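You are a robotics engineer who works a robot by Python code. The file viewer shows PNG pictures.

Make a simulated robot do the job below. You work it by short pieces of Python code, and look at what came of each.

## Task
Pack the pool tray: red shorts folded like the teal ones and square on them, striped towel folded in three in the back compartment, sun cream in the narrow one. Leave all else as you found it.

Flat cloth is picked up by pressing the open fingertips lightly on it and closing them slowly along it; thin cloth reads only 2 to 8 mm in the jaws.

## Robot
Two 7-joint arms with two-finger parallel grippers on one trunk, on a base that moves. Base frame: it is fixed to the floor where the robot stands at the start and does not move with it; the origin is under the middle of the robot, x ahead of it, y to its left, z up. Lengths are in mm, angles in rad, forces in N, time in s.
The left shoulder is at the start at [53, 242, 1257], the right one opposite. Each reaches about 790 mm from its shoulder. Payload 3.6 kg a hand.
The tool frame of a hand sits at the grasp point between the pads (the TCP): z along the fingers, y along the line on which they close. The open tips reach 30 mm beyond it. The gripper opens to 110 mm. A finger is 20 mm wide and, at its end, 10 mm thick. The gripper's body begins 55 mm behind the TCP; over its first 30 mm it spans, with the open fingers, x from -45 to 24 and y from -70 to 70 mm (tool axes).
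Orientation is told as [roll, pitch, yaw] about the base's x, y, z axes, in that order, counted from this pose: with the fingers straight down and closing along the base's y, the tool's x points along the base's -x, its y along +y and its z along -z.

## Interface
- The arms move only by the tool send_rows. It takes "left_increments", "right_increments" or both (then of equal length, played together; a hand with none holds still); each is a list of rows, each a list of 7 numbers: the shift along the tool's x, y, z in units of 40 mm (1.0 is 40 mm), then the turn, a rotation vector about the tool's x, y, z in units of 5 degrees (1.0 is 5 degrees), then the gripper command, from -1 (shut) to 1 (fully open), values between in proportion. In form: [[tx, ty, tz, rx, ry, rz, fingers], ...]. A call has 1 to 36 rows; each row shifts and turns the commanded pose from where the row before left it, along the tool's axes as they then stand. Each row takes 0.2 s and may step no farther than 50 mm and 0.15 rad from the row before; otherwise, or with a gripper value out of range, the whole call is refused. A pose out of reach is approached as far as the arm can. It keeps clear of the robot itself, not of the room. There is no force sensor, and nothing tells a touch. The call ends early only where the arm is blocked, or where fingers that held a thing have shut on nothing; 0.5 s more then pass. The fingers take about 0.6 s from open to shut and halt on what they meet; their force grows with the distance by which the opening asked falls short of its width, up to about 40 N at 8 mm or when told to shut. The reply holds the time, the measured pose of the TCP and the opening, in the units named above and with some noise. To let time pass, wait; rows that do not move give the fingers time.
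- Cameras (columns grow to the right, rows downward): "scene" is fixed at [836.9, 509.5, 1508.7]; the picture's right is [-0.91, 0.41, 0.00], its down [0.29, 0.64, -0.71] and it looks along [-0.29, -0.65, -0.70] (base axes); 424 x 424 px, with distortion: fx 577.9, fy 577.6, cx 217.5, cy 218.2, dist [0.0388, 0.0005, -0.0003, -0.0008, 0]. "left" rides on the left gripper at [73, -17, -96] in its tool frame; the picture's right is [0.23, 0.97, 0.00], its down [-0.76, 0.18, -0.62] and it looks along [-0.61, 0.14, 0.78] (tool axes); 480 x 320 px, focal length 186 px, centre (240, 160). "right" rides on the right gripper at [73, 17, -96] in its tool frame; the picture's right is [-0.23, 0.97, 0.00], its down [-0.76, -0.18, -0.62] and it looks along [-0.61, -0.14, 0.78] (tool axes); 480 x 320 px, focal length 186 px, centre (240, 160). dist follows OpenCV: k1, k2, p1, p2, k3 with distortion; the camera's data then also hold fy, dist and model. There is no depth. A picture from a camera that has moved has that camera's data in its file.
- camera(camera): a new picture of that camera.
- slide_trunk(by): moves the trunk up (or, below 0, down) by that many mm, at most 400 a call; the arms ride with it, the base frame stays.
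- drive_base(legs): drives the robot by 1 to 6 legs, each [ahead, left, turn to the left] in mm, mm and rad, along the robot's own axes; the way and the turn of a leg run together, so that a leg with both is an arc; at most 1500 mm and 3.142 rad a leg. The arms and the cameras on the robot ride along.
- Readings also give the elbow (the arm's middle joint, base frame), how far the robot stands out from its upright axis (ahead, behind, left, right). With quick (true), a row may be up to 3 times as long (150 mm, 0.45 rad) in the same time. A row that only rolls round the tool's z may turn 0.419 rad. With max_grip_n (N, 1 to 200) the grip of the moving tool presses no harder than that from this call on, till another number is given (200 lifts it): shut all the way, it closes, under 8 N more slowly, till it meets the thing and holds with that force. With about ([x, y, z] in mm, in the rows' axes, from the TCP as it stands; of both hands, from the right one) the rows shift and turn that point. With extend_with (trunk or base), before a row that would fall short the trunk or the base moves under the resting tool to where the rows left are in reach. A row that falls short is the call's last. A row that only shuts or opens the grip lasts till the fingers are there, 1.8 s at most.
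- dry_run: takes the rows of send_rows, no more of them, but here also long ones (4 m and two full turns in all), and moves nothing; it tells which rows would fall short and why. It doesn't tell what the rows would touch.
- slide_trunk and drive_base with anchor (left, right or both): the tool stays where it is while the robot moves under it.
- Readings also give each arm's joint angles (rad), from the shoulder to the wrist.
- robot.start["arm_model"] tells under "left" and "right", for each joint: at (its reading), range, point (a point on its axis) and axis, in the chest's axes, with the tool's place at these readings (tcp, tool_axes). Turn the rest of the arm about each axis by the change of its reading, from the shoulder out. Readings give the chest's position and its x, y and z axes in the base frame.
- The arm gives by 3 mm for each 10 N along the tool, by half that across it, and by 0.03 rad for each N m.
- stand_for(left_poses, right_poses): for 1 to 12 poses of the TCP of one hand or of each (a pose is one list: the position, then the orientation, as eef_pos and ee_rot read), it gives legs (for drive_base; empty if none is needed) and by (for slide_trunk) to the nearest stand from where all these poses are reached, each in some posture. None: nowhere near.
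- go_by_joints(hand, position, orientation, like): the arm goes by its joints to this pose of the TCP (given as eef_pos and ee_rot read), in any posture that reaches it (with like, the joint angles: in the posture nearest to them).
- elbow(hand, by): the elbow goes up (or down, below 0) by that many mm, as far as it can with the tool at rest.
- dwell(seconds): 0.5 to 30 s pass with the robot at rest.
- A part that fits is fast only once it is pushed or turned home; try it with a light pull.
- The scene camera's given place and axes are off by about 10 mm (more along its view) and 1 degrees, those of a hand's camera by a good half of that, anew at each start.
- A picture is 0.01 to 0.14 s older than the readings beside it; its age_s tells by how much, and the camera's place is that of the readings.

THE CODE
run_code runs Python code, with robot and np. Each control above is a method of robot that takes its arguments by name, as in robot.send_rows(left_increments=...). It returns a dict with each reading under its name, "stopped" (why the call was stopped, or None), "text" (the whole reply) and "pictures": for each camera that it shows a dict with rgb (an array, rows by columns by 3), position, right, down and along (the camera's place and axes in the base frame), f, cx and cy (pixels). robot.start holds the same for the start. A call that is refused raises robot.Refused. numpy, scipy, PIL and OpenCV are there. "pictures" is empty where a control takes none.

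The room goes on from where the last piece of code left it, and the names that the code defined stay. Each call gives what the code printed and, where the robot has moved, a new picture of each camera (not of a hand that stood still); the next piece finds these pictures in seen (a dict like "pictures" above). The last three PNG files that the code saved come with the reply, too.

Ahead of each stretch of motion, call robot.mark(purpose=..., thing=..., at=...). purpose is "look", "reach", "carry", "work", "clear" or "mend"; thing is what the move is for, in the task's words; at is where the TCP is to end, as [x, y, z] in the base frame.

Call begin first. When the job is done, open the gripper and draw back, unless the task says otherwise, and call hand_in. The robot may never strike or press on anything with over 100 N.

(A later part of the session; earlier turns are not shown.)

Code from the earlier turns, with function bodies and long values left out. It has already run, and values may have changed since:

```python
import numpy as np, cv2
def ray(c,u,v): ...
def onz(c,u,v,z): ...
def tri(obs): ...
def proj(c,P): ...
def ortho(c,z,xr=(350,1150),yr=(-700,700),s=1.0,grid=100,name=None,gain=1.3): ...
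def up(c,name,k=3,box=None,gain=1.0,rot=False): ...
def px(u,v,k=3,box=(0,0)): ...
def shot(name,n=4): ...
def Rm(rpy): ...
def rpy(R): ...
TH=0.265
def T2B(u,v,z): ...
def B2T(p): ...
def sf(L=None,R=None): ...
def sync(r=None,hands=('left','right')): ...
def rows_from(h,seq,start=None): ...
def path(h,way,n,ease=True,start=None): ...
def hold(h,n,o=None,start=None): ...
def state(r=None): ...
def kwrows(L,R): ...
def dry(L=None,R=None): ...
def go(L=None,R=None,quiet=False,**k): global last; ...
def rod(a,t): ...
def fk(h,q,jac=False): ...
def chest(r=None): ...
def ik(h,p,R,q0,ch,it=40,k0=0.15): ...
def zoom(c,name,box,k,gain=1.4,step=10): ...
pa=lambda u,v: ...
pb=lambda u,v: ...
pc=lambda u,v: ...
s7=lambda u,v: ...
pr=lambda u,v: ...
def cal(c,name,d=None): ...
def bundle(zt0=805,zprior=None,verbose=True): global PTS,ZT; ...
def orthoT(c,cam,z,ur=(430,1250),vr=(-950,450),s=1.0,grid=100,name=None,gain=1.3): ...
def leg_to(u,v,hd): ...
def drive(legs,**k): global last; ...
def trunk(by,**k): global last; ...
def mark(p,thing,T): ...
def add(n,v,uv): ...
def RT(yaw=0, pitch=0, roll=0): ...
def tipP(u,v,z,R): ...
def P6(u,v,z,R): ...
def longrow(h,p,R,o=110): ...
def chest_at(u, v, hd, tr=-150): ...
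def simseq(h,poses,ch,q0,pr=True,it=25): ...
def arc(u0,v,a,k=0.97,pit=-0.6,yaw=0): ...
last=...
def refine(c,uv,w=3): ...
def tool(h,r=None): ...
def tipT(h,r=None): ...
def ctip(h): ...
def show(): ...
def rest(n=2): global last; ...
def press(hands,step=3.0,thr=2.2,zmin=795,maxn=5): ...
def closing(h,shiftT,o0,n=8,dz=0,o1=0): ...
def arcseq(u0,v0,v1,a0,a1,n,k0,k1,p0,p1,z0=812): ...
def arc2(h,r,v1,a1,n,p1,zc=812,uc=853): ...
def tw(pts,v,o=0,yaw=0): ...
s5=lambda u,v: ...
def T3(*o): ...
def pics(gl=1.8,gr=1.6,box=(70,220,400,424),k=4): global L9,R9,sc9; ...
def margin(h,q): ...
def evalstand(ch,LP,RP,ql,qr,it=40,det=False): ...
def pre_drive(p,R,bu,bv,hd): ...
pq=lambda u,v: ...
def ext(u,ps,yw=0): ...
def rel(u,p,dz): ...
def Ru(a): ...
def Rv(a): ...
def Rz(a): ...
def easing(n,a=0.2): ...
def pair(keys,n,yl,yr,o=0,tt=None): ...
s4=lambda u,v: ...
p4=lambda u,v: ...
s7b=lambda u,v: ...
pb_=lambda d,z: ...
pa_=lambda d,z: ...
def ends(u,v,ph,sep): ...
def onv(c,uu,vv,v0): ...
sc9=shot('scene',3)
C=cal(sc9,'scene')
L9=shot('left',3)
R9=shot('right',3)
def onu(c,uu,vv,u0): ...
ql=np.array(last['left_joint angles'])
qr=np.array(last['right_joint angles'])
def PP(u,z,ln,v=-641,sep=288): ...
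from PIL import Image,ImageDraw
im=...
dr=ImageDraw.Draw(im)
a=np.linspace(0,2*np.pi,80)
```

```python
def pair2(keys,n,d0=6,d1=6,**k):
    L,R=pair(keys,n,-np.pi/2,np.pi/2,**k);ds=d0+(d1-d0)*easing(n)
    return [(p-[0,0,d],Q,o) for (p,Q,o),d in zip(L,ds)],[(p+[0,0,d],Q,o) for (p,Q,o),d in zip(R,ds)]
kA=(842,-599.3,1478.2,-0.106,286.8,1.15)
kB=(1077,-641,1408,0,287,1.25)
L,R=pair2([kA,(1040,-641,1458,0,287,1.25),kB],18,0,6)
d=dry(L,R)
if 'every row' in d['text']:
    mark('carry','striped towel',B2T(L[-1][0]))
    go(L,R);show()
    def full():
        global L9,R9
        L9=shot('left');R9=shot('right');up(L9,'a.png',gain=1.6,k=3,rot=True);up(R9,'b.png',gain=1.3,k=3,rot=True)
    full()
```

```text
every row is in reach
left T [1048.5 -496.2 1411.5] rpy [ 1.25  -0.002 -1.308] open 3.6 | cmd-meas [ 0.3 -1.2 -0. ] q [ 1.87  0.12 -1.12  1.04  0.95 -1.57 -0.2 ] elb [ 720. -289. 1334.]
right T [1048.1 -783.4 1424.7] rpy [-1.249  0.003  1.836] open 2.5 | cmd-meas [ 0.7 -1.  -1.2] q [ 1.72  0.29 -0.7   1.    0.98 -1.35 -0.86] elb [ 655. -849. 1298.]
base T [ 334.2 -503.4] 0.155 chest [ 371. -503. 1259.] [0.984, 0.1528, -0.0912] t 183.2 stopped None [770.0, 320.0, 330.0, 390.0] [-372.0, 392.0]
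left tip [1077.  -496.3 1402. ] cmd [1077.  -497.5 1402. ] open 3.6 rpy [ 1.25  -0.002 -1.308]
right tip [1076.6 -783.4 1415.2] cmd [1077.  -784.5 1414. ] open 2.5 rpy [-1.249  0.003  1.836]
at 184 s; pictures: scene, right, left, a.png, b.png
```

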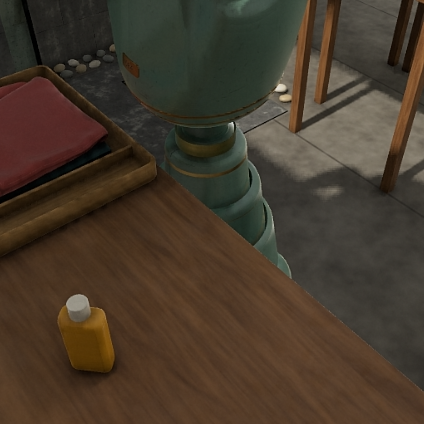

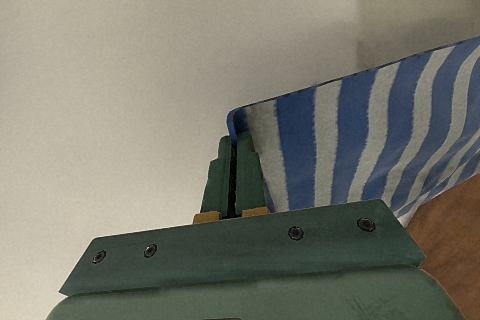

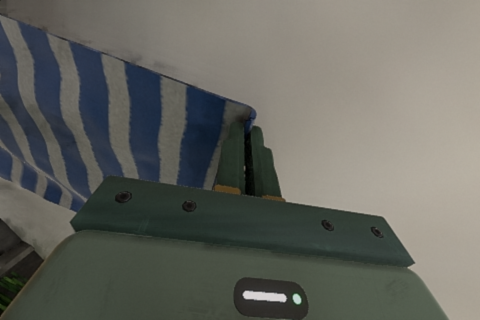

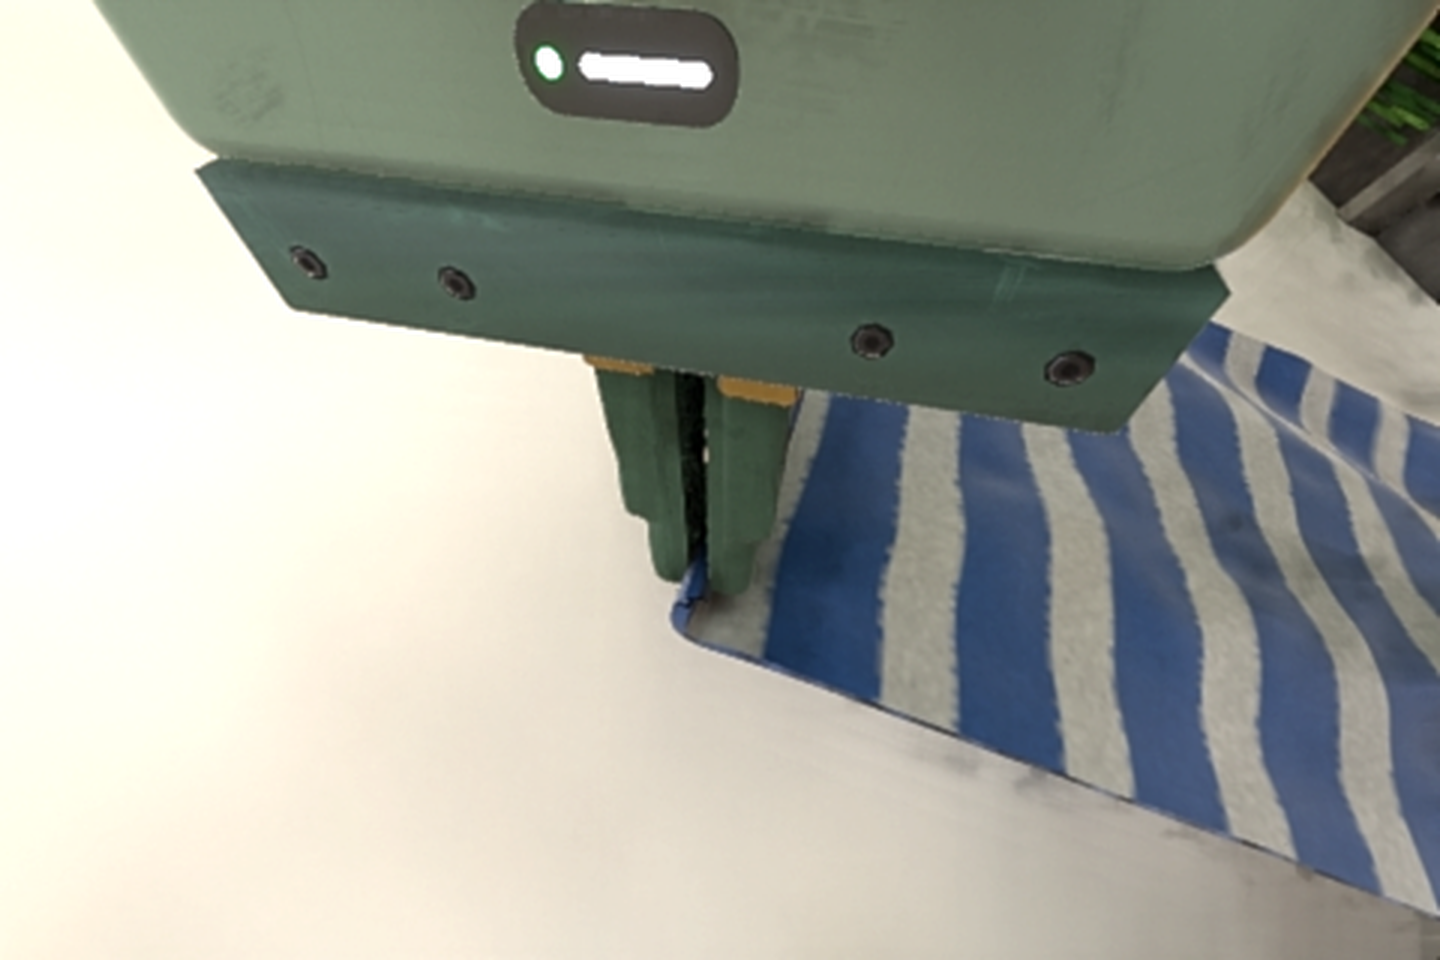

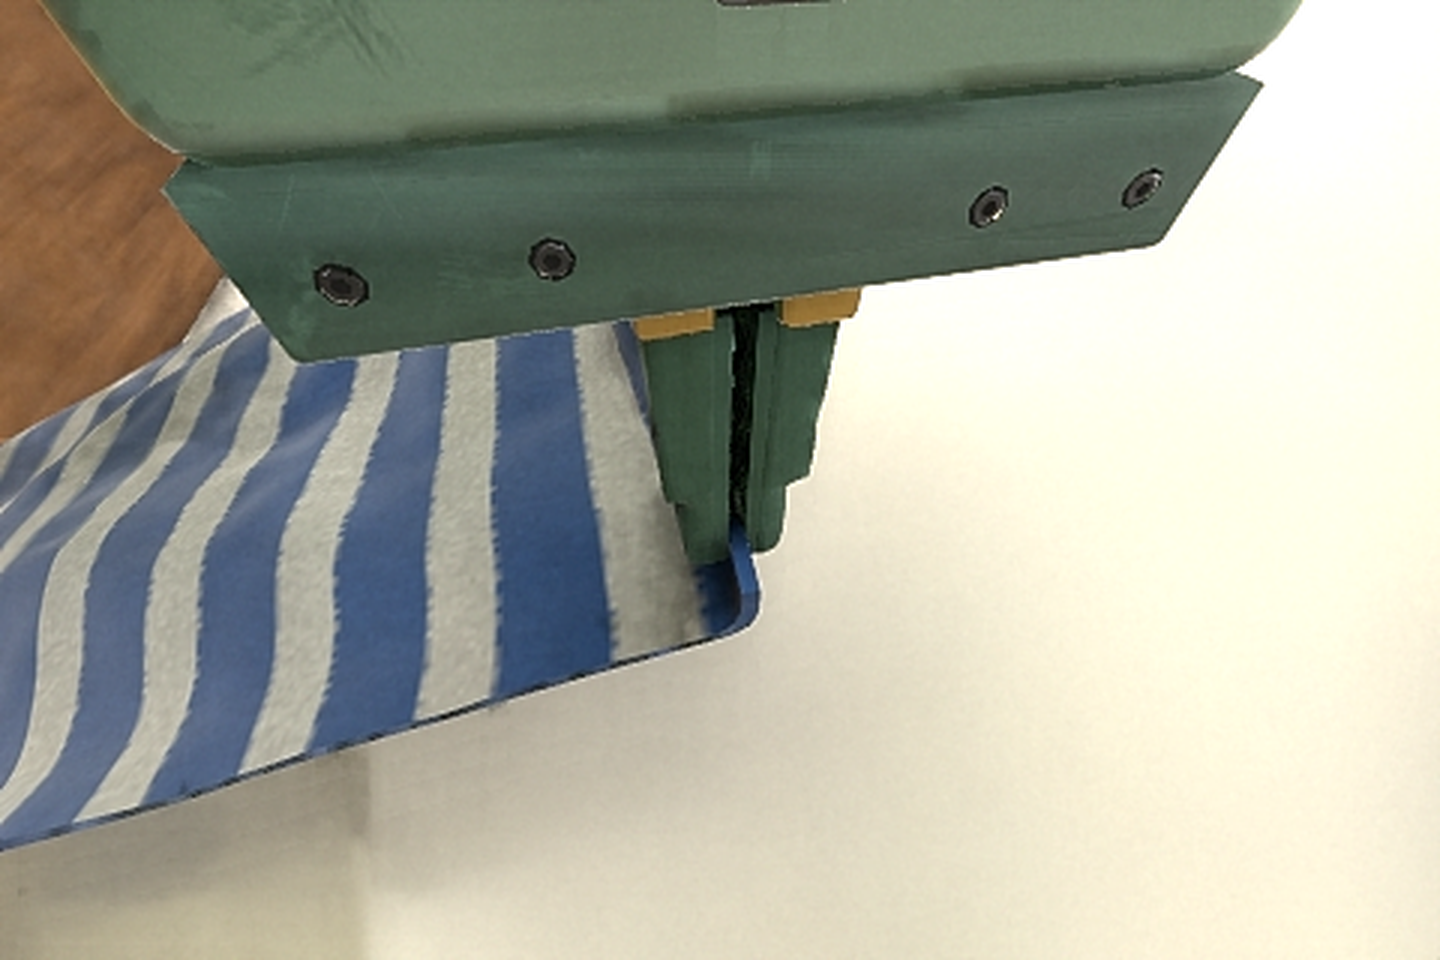

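```python
kC=(980,-641,1324,0,287,0.68)
L,R=pair2([kB,(1064,-641,1386,0,287,1.17),(1028,-641,1366,0,287,0.95),kC],14)
d=dry(L,R)
if 'every row' in d['text']:
    mark('work','striped towel',B2T(L[-1][0]))
    go(L,R);show();full()
```

```text
every row is in reach
left T [ 960.5 -496.4 1341. ] rpy [ 0.683 -0.002 -1.305] open 3.6 | cmd-meas [ 0.9 -0.9  0.3] q [ 1.82  0.11 -0.98  1.15  1.67 -2.3   0.16] elb [ 721. -289. 1324.]
right T [ 960.9 -783.4 1354.2] rpy [-0.686  0.     1.84 ] open 2.5 | cmd-meas [ 0.6 -1.  -0.9] q [ 1.72  0.33 -0.67  1.14  1.59 -2.22 -0.43] elb [ 651. -862. 1297.]
base T [ 334.2 -503.3] 0.155 chest [ 371. -503. 1259.] [0.984, 0.1529, -0.0912] t 187.5 stopped None [680.0, 320.0, 330.0, 400.0] [-372.0, 392.0]
left tip [ 979.5 -496.4 1317.7] cmd [ 980.  -497.5 1318. ] open 3.6 rpy [ 0.683 -0.002 -1.305]
right tip [ 979.9 -783.3 1331. ] cmd [ 980.  -784.5 1330. ] open 2.5 rpy [-0.686  0.     1.84 ]
at 188 s; pictures: scene, right, left, a.png, b.png
```

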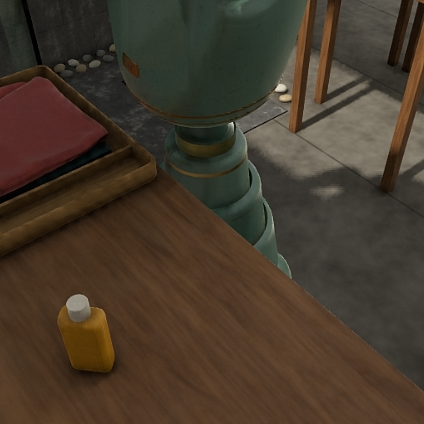

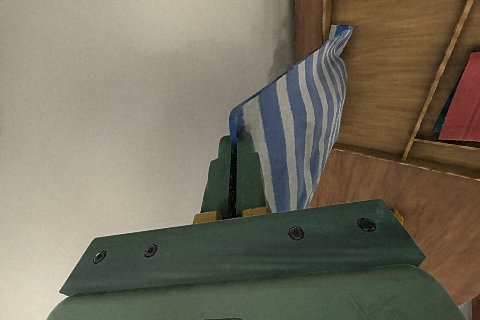

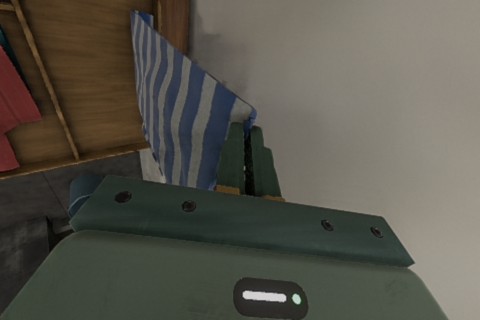

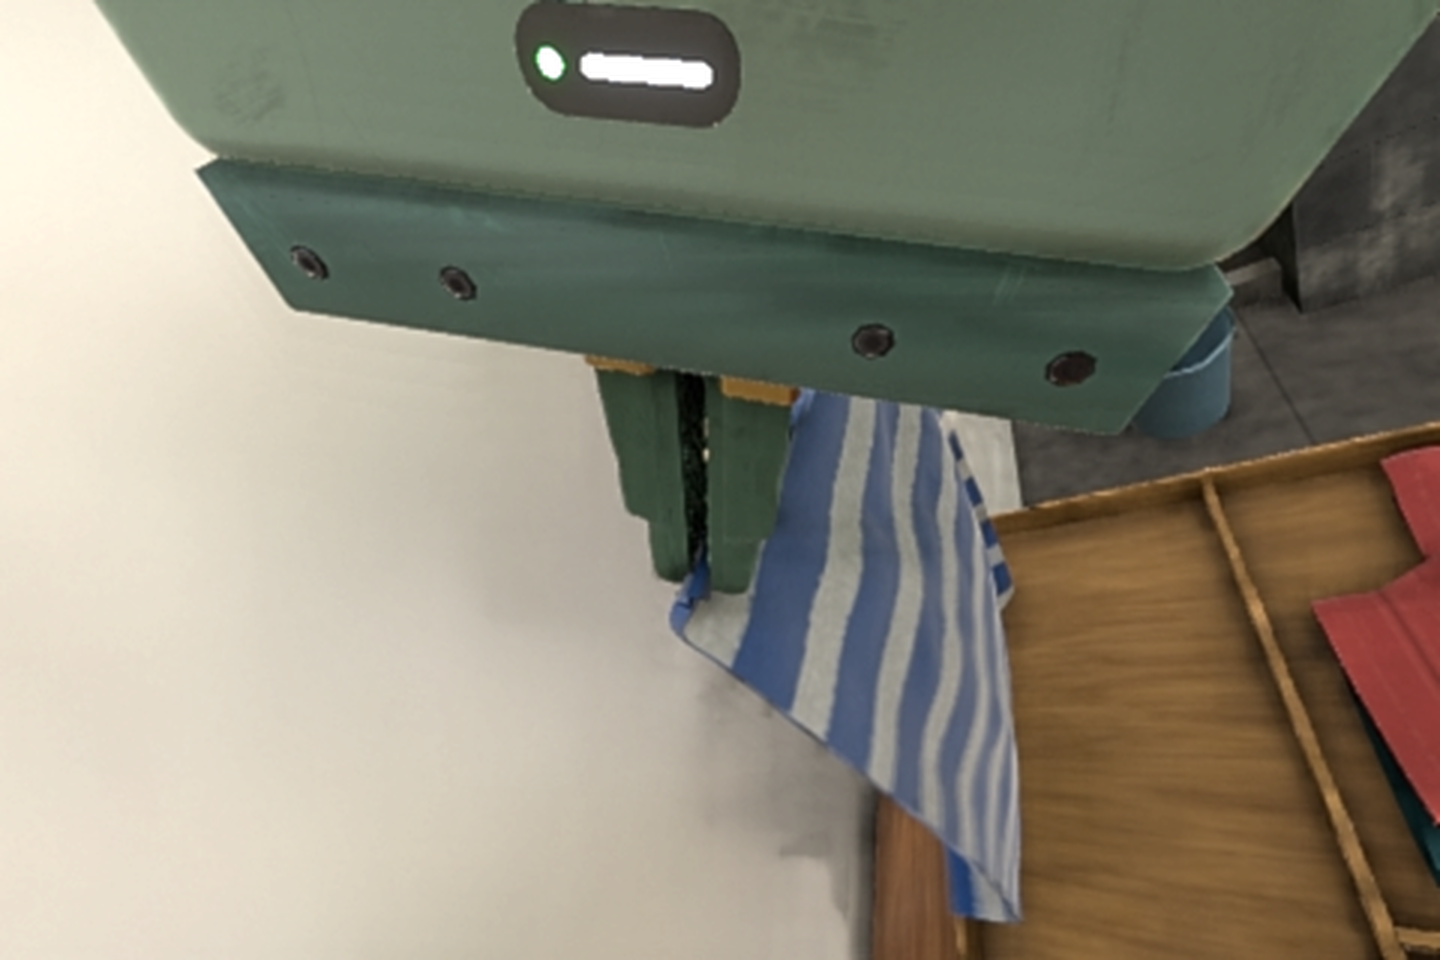

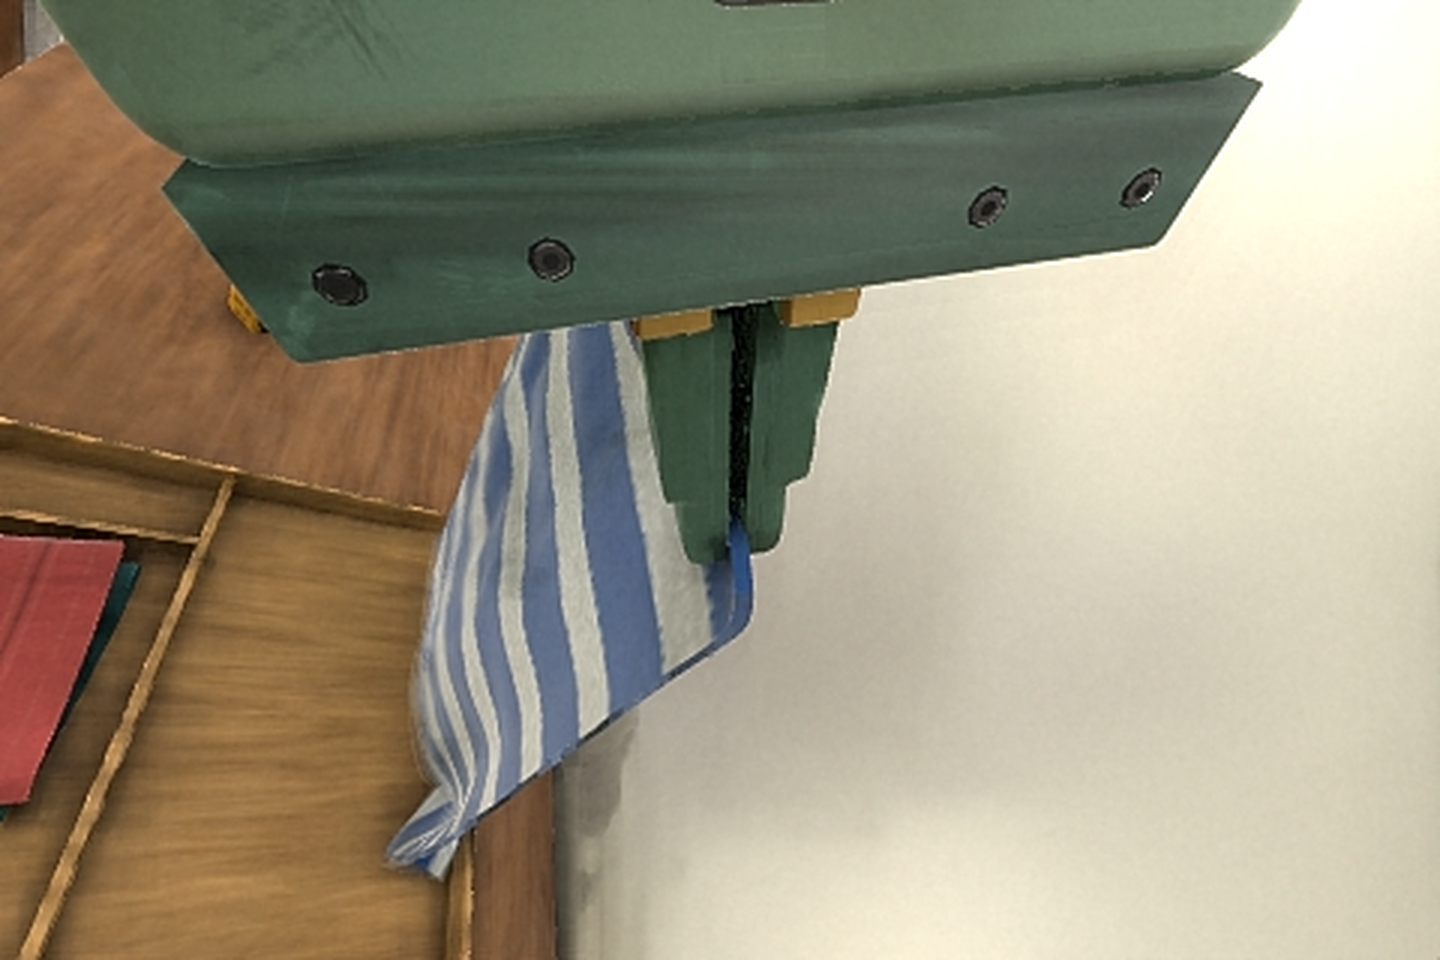

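```python
L9=shot('left',4);R9=shot('right',4)
up(L9,'a.png',gain=1.8,k=10,rot=True,box=(100,0,200,90));up(R9,'b.png',gain=1.4,k=10,rot=True,box=(290,5,390,95))
A=orthoT(L9,'left',812,(820,1160),(-900,-400),2,50,'d.png',1.8);B=orthoT(R9,'right',812,(820,1160),(-900,-400),2,50,'e.png',1.4)
def stack(fs,name,vert=True):
    I=[Image.open(f).convert('RGB') for f in fs]
    if vert: o=Image.new('RGB',(max(i.width for i in I),sum(i.height for i in I)))
    else: o=Image.new('RGB',(sum(i.width for i in I),max(i.height for i in I)))
    x=0
    for i in I: o.paste(i,(0,x) if vert else (x,0));x+=i.height if vert else i.width
    o.save(name)
stack(['a.png','b.png'],'a.png',False);stack(['d.png','e.png'],'c.png')
import os
for f in ('b.png','d.png','e.png'):os.remove(f)
```

```text
at 192 s; pictures: a.png, c.png
```

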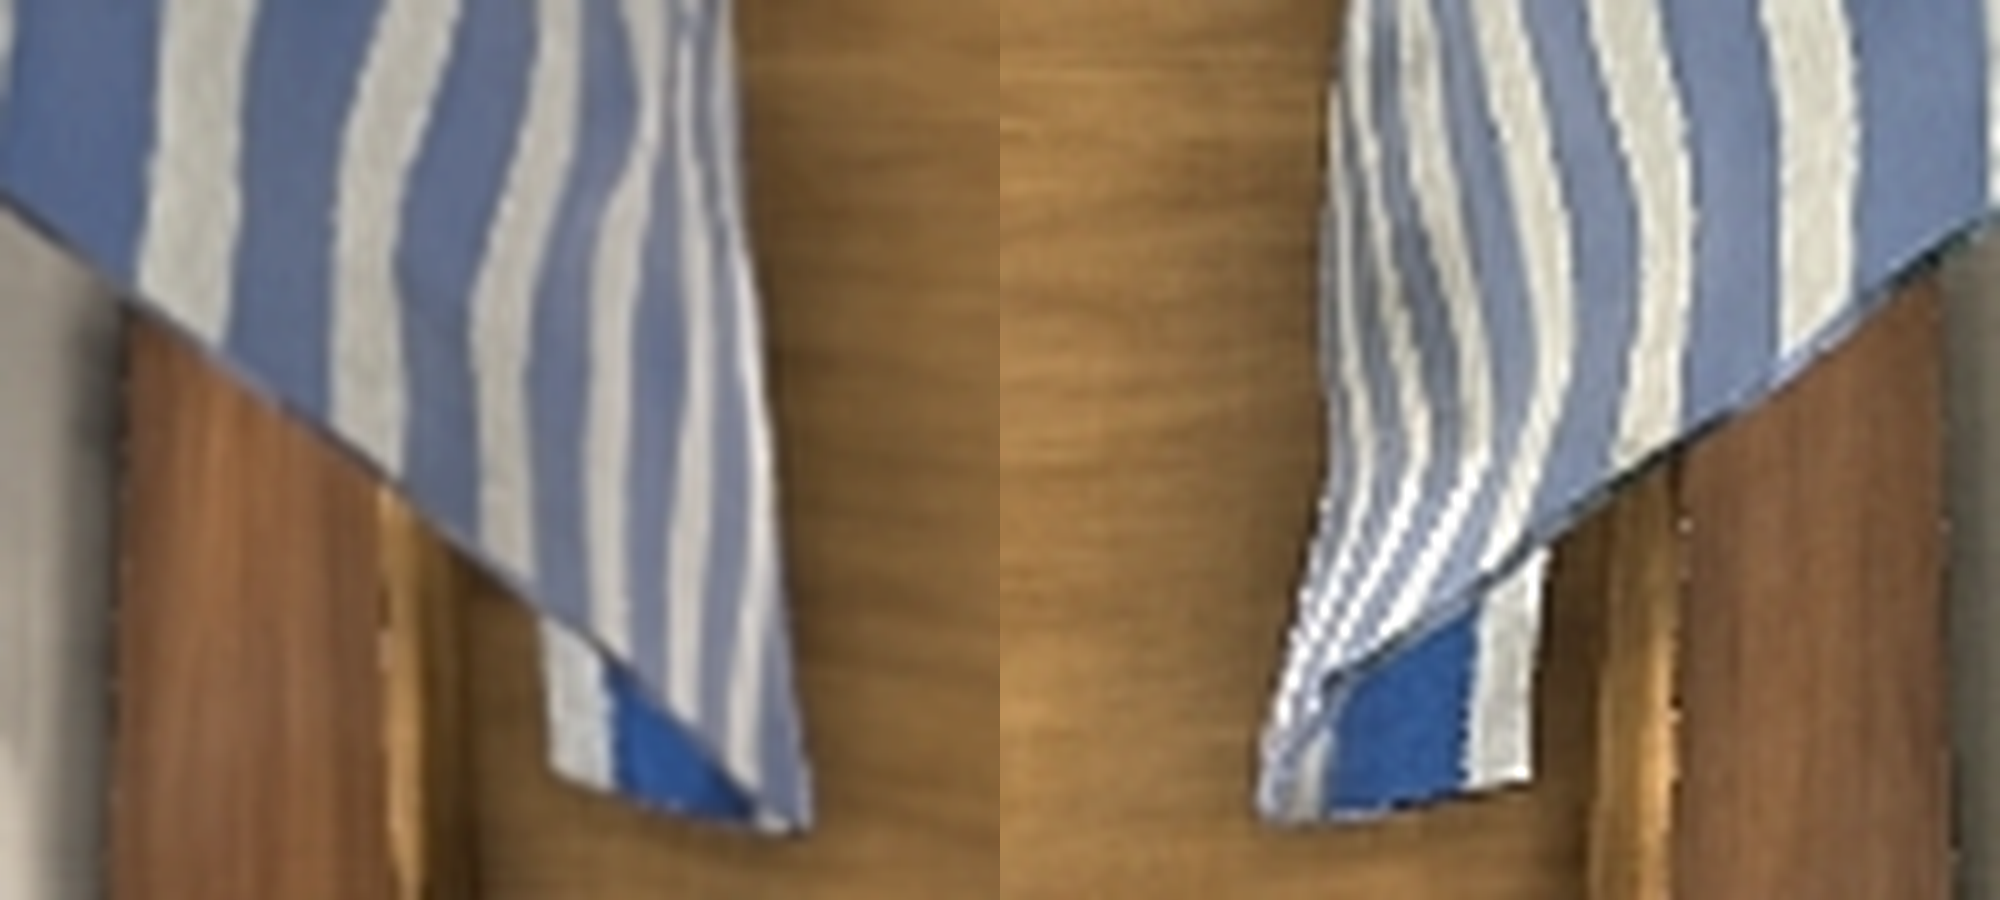

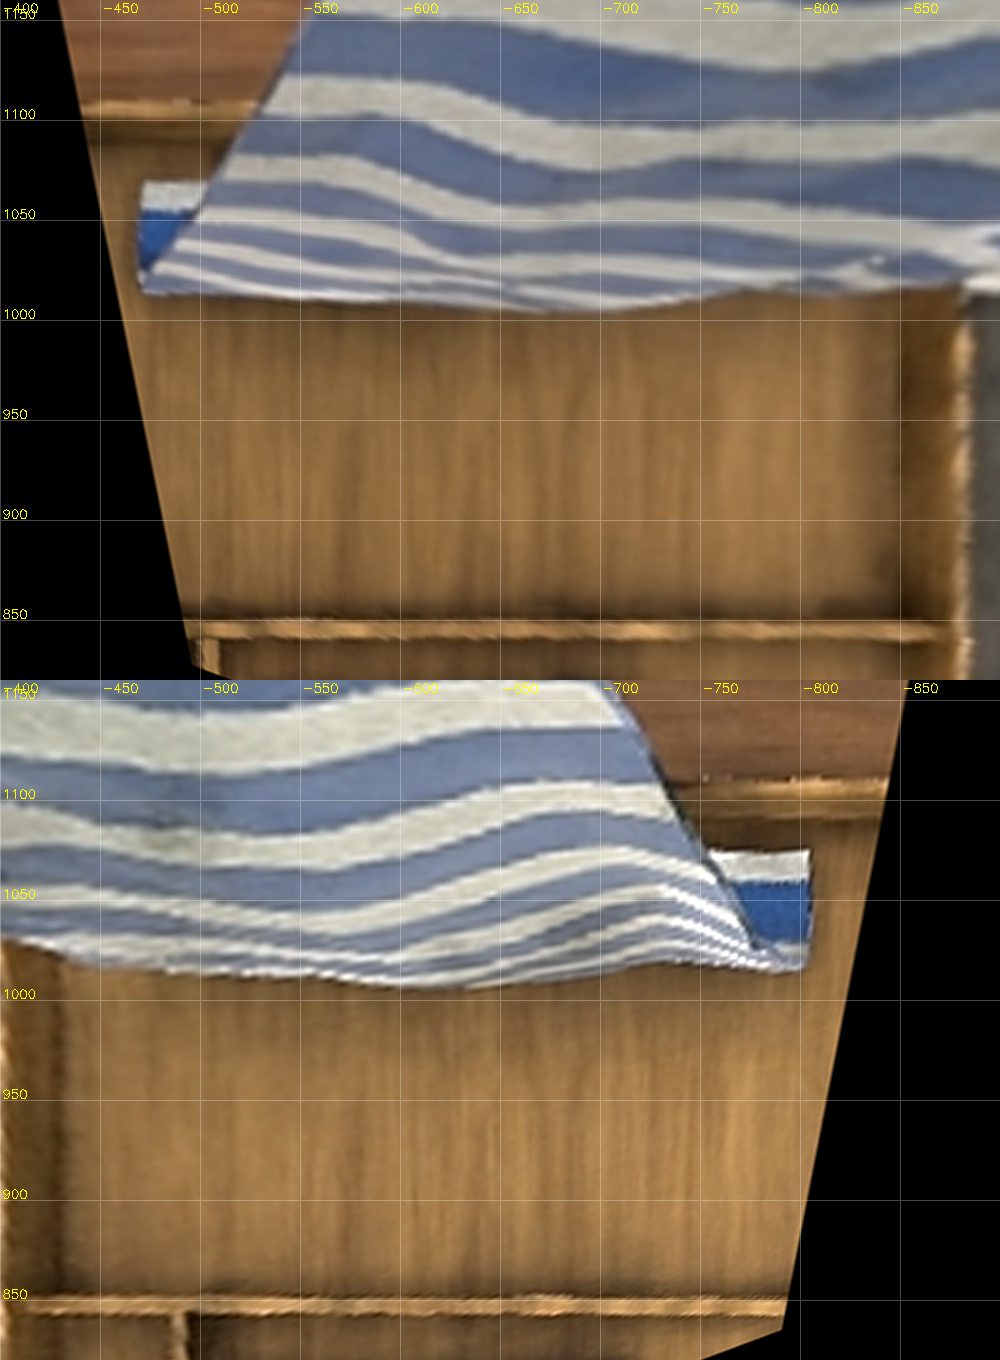

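```python
kD=(873,-642,1205,0,287,0.5)
L,R=pair2([kC,(927,-641.5,1261,0,287,0.58),kD],11)
d=dry(L,R)
def views(z=812,gl=1.8,gr=1.4,bl=(90,0,290,180),br=(190,0,390,180),k=5):
    global L9,R9
    L9=shot('left',3);R9=shot('right',3)
    up(L9,'a.png',gain=gl,k=k,rot=True,box=bl);up(R9,'b.png',gain=gr,k=k,rot=True,box=br)
    orthoT(L9,'left',z,(820,1160),(-900,-400),2,50,'d.png',gl);orthoT(R9,'right',z,(820,1160),(-900,-400),2,50,'e.png',gr)
    stack(['a.png','b.png'],'a.png',False);stack(['d.png','e.png'],'c.png')
    for f in ('b.png','d.png','e.png'):os.remove(f)
if 'every row' in d['text']:
    mark('work','striped towel',B2T(L[-1][0]))
    go(L,R,quiet=True);show();views()
```

```text
every row is in reach
left tip [ 872.6 -497.8 1198.9] cmd [ 873.  -498.5 1199. ] open 3.6 rpy [ 0.503 -0.002 -1.306]
right tip [ 872.2 -784.9 1212.8] cmd [ 873.  -785.5 1211. ] open 2.5 rpy [-0.499  0.     1.838]
at 195 s; pictures: scene, right, left, a.png, c.png
```

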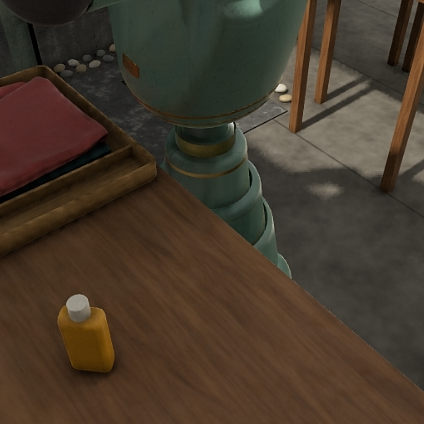

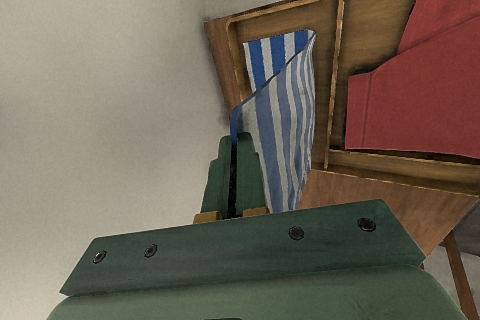

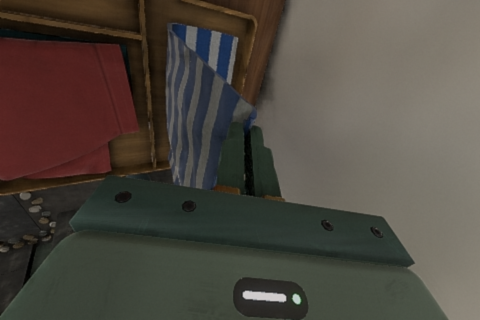

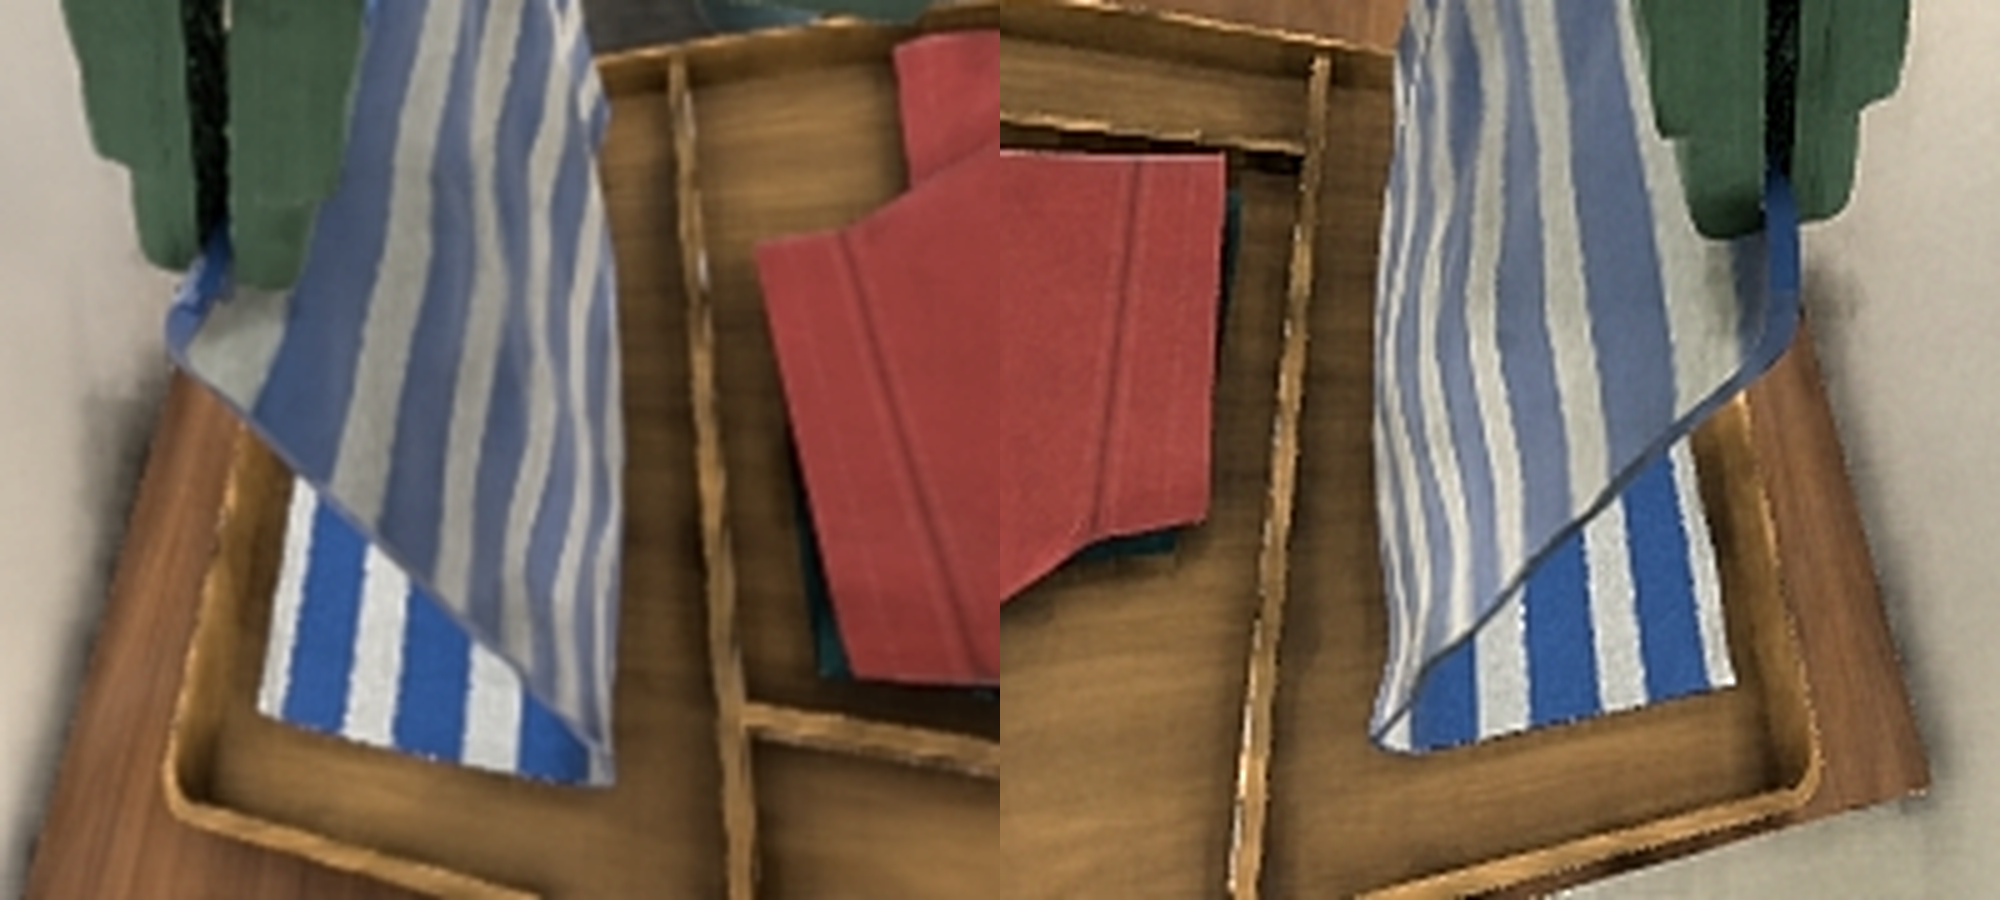

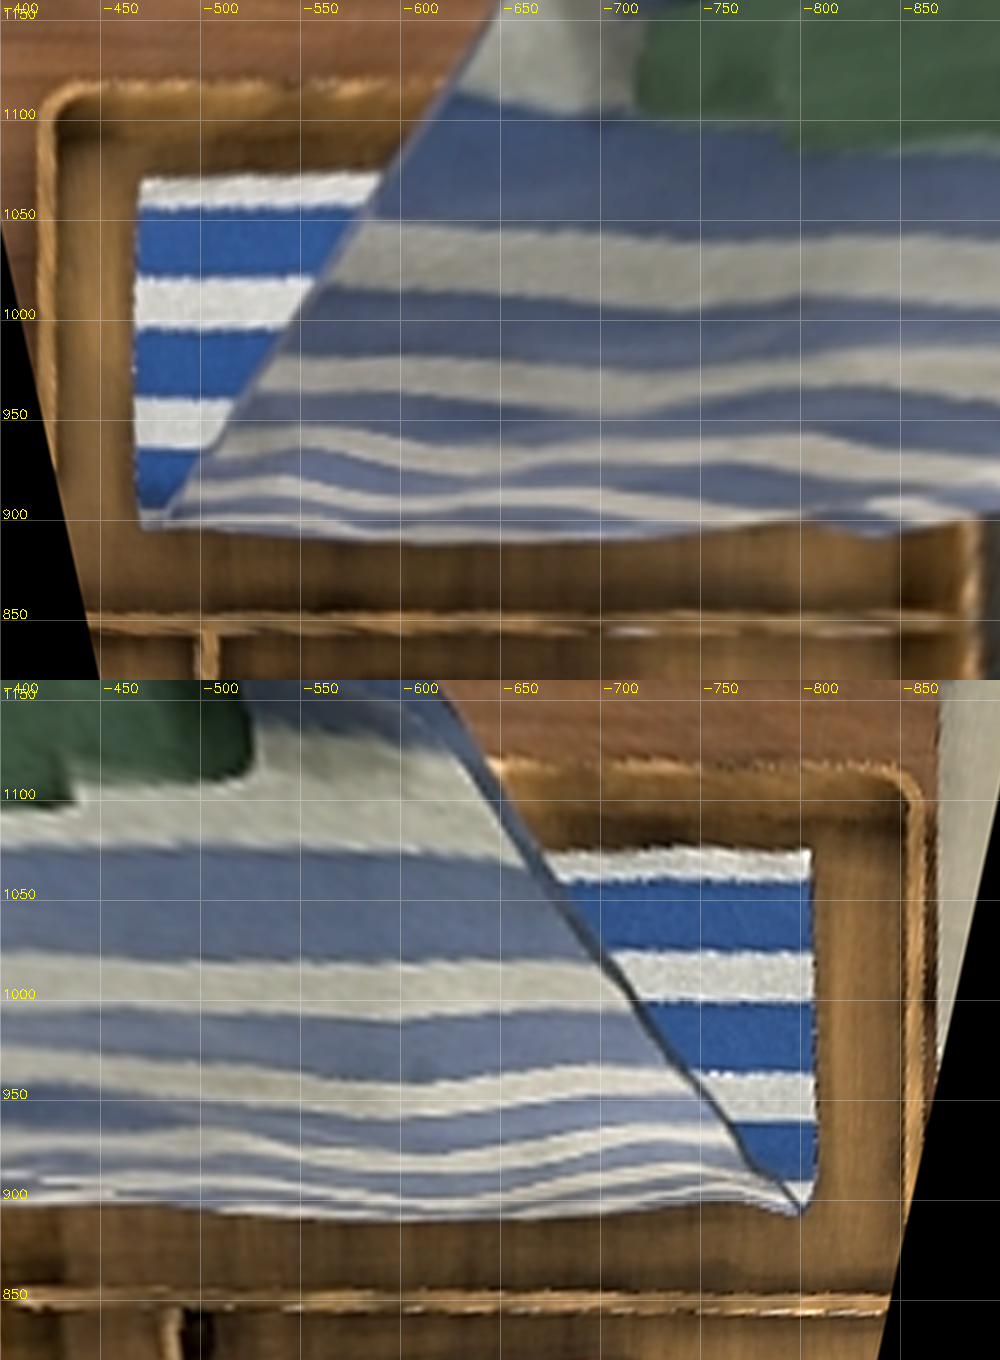

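```python
kE=(975,-642,1097,0,287,0.6)
L,R=pair2([kD,(886,-642,1186,0,287,0.5),kE],11)
d=dry(L,R)
if 'every row' in d['text']:
    mark('work','striped towel',B2T(L[-1][0]))
    go(L,R,quiet=True);show();views(816,bl=(50,0,290,180),br=(190,0,430,180),k=4)
```

```text
every row is in reach
left tip [ 974.8 -497.4 1091.6] cmd [ 975.  -498.5 1091. ] open 3.6 rpy [ 0.595  0.002 -1.307]
right tip [ 974.5 -784.8 1104.9] cmd [ 975.  -785.5 1103. ] open 2.5 rpy [-0.599  0.002  1.841]
at 199 s; pictures: scene, right, left, a.png, c.png
```

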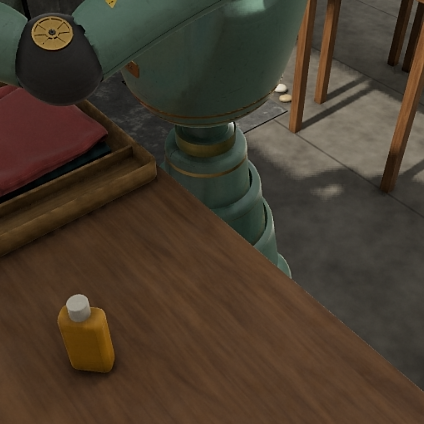

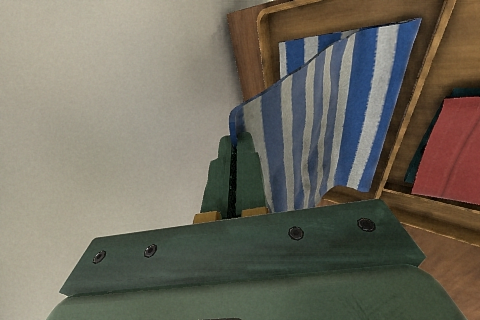

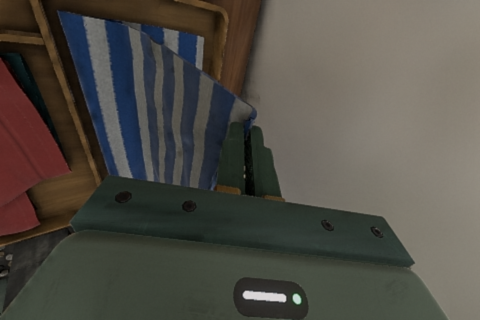

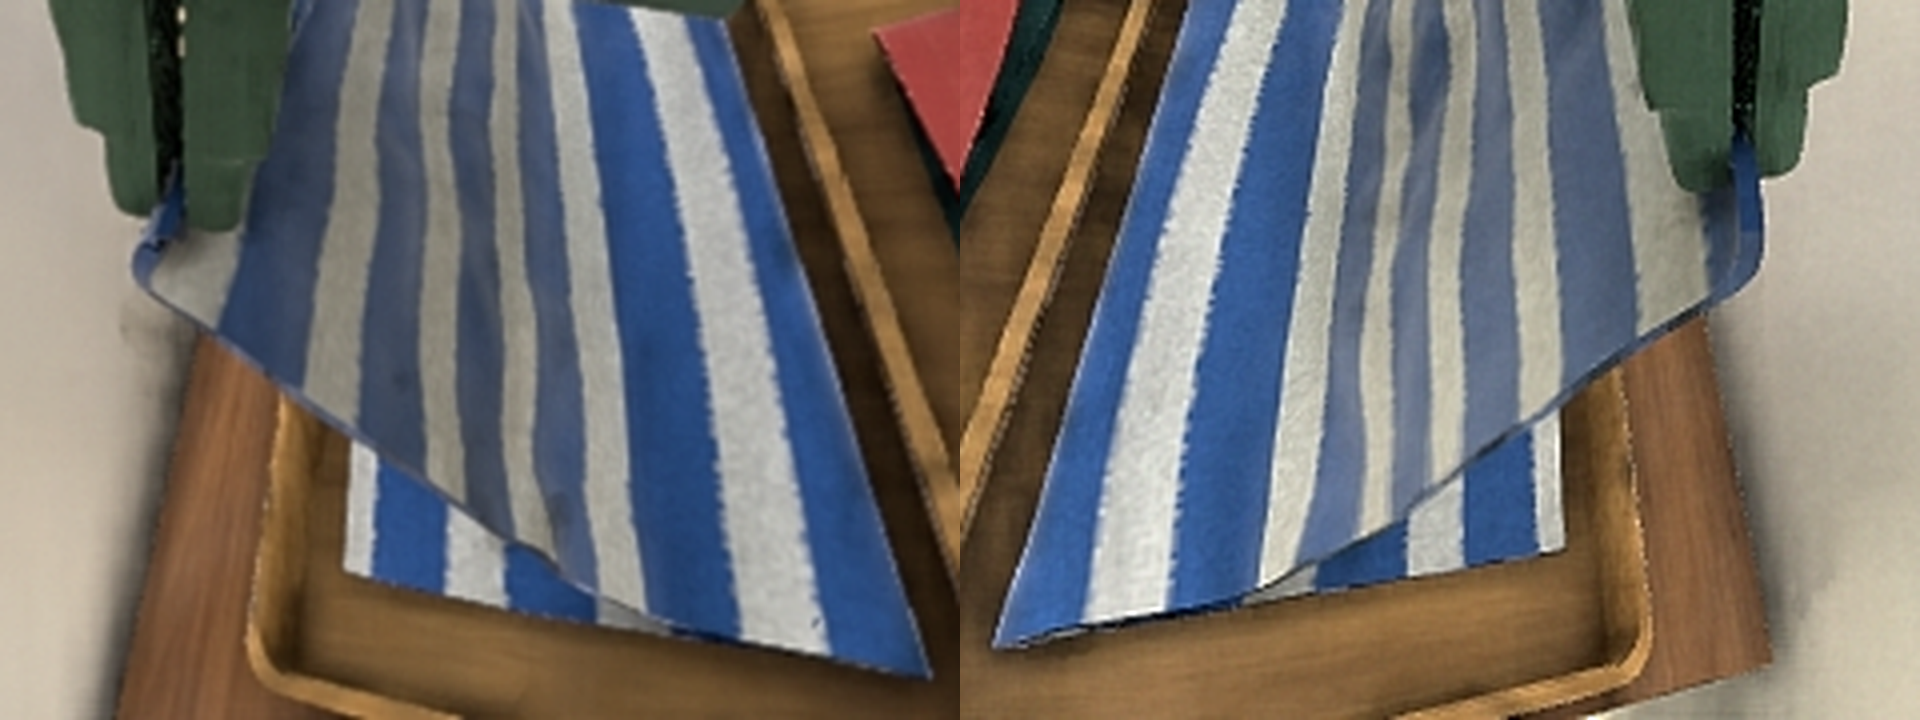

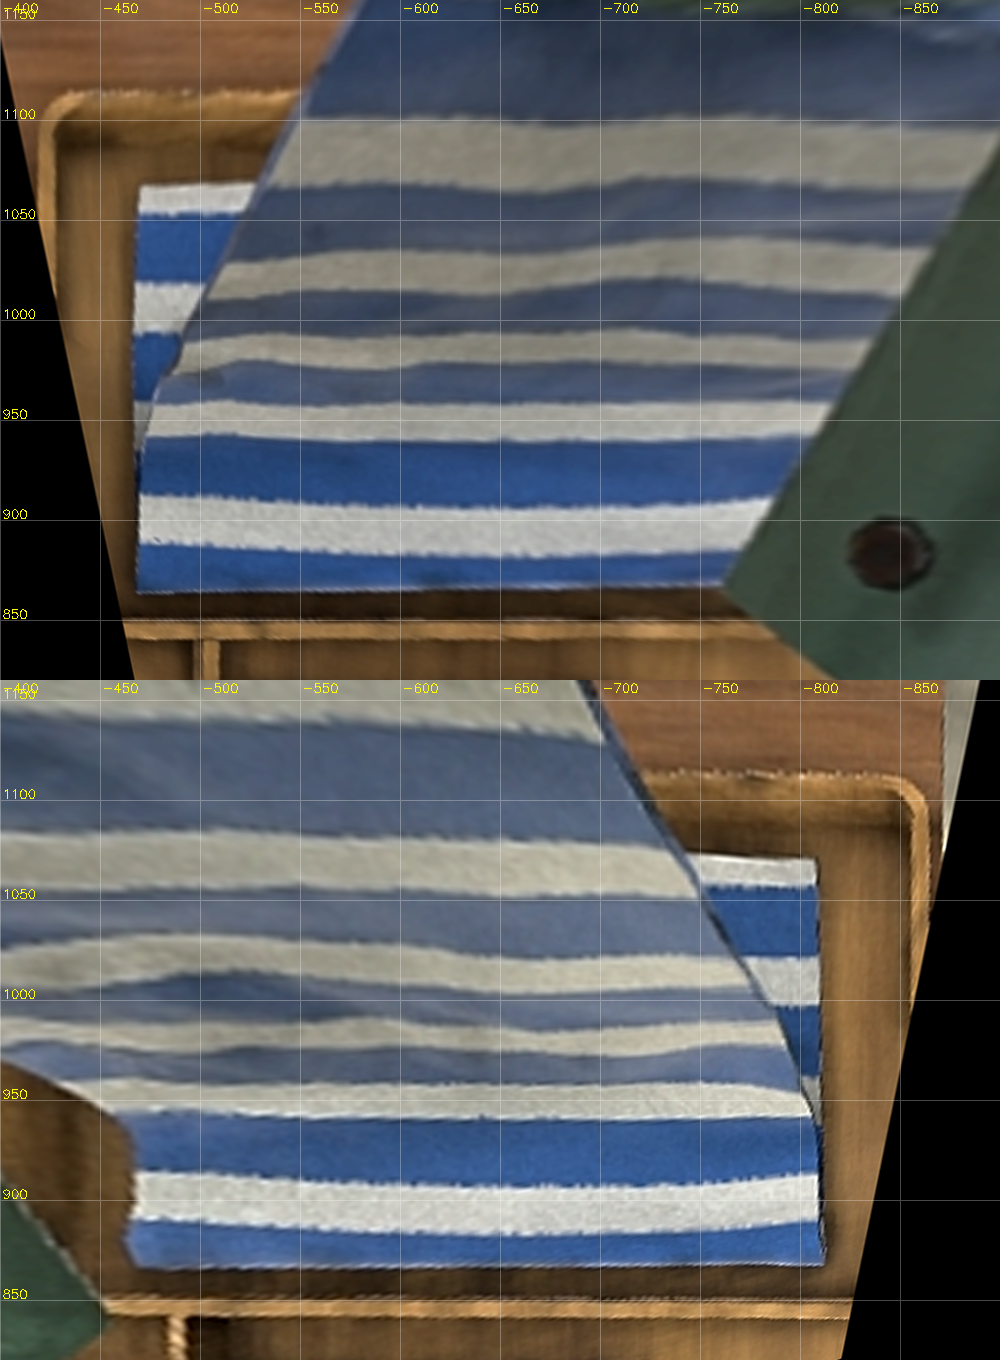

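```python
def chain(c,cam,app,z0,zs,steps):
    o=B2T(cal(c,cam)['position']);o=np.array([o[0],o[2]]);D=[np.array([a,z0])-o for a in app]
    P=[o+D[0]*(zs-o[1])/D[0][1]]
    for d,s in zip(D[1:],steps):
        d=d/np.linalg.norm(d);t=(P[-1]-o)@d;h2=s*s-np.sum((o+t*d-P[-1])**2);P.append(o+d*(t-np.sqrt(max(h2,0))))
    return o,np.round(P)
print(chain(L9,'left',[883,907,940,958,977,991,1014,1034,1067,1100],816,822,[24.5,36]*5))
print(chain(R9,'right',[883,907,940,958,975,988,1004,1021,1052,1079],816,822,[24.5,36]*5))
```

```text
(array([ 881.4658634 , 1193.41154884]), array([[ 883.,  822.],
       [ 906.,  830.],
       [ 934.,  853.],
       [ 946.,  874.],
       [ 953.,  909.],
       [ 957.,  933.],
       [ 960.,  969.],
       [ 962.,  994.],
       [ 962., 1030.],
       [ 962., 1054.]]))
(array([ 885.64473353, 1197.01049444]), array([[ 883.,  822.],
       [ 906.,  830.],
       [ 935.,  852.],
       [ 947.,  873.],
       [ 953.,  908.],
       [ 957.,  933.],
       [ 957.,  969.],
       [ 958.,  993.],
       [ 959., 1029.],
       [ 958., 1054.]]))
at 199 s; pictures: none, as the robot has not moved
```

```python
kF=(1052,-641,1017,0,287,0.75)
L,R=pair2([kE,kF],8)
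d=dry(L,R)
if 'every row' in d['text']:
    mark('work','striped towel',B2T(L[-1][0]))
    go(L,R,quiet=True);show();views(816,bl=(0,0,290,200),br=(190,0,480,200),k=3)
```

```text
every row is in reach
left tip [1051.2 -496.6 1011.3] cmd [1052.  -497.5 1011. ] open 3.6 rpy [ 0.748 -0.005 -1.302]
right tip [1051.7 -783.9 1025.3] cmd [1052.  -784.5 1023. ] open 2.5 rpy [-0.751  0.     1.839]
at 203 s; pictures: scene, right, left, a.png, c.png
```

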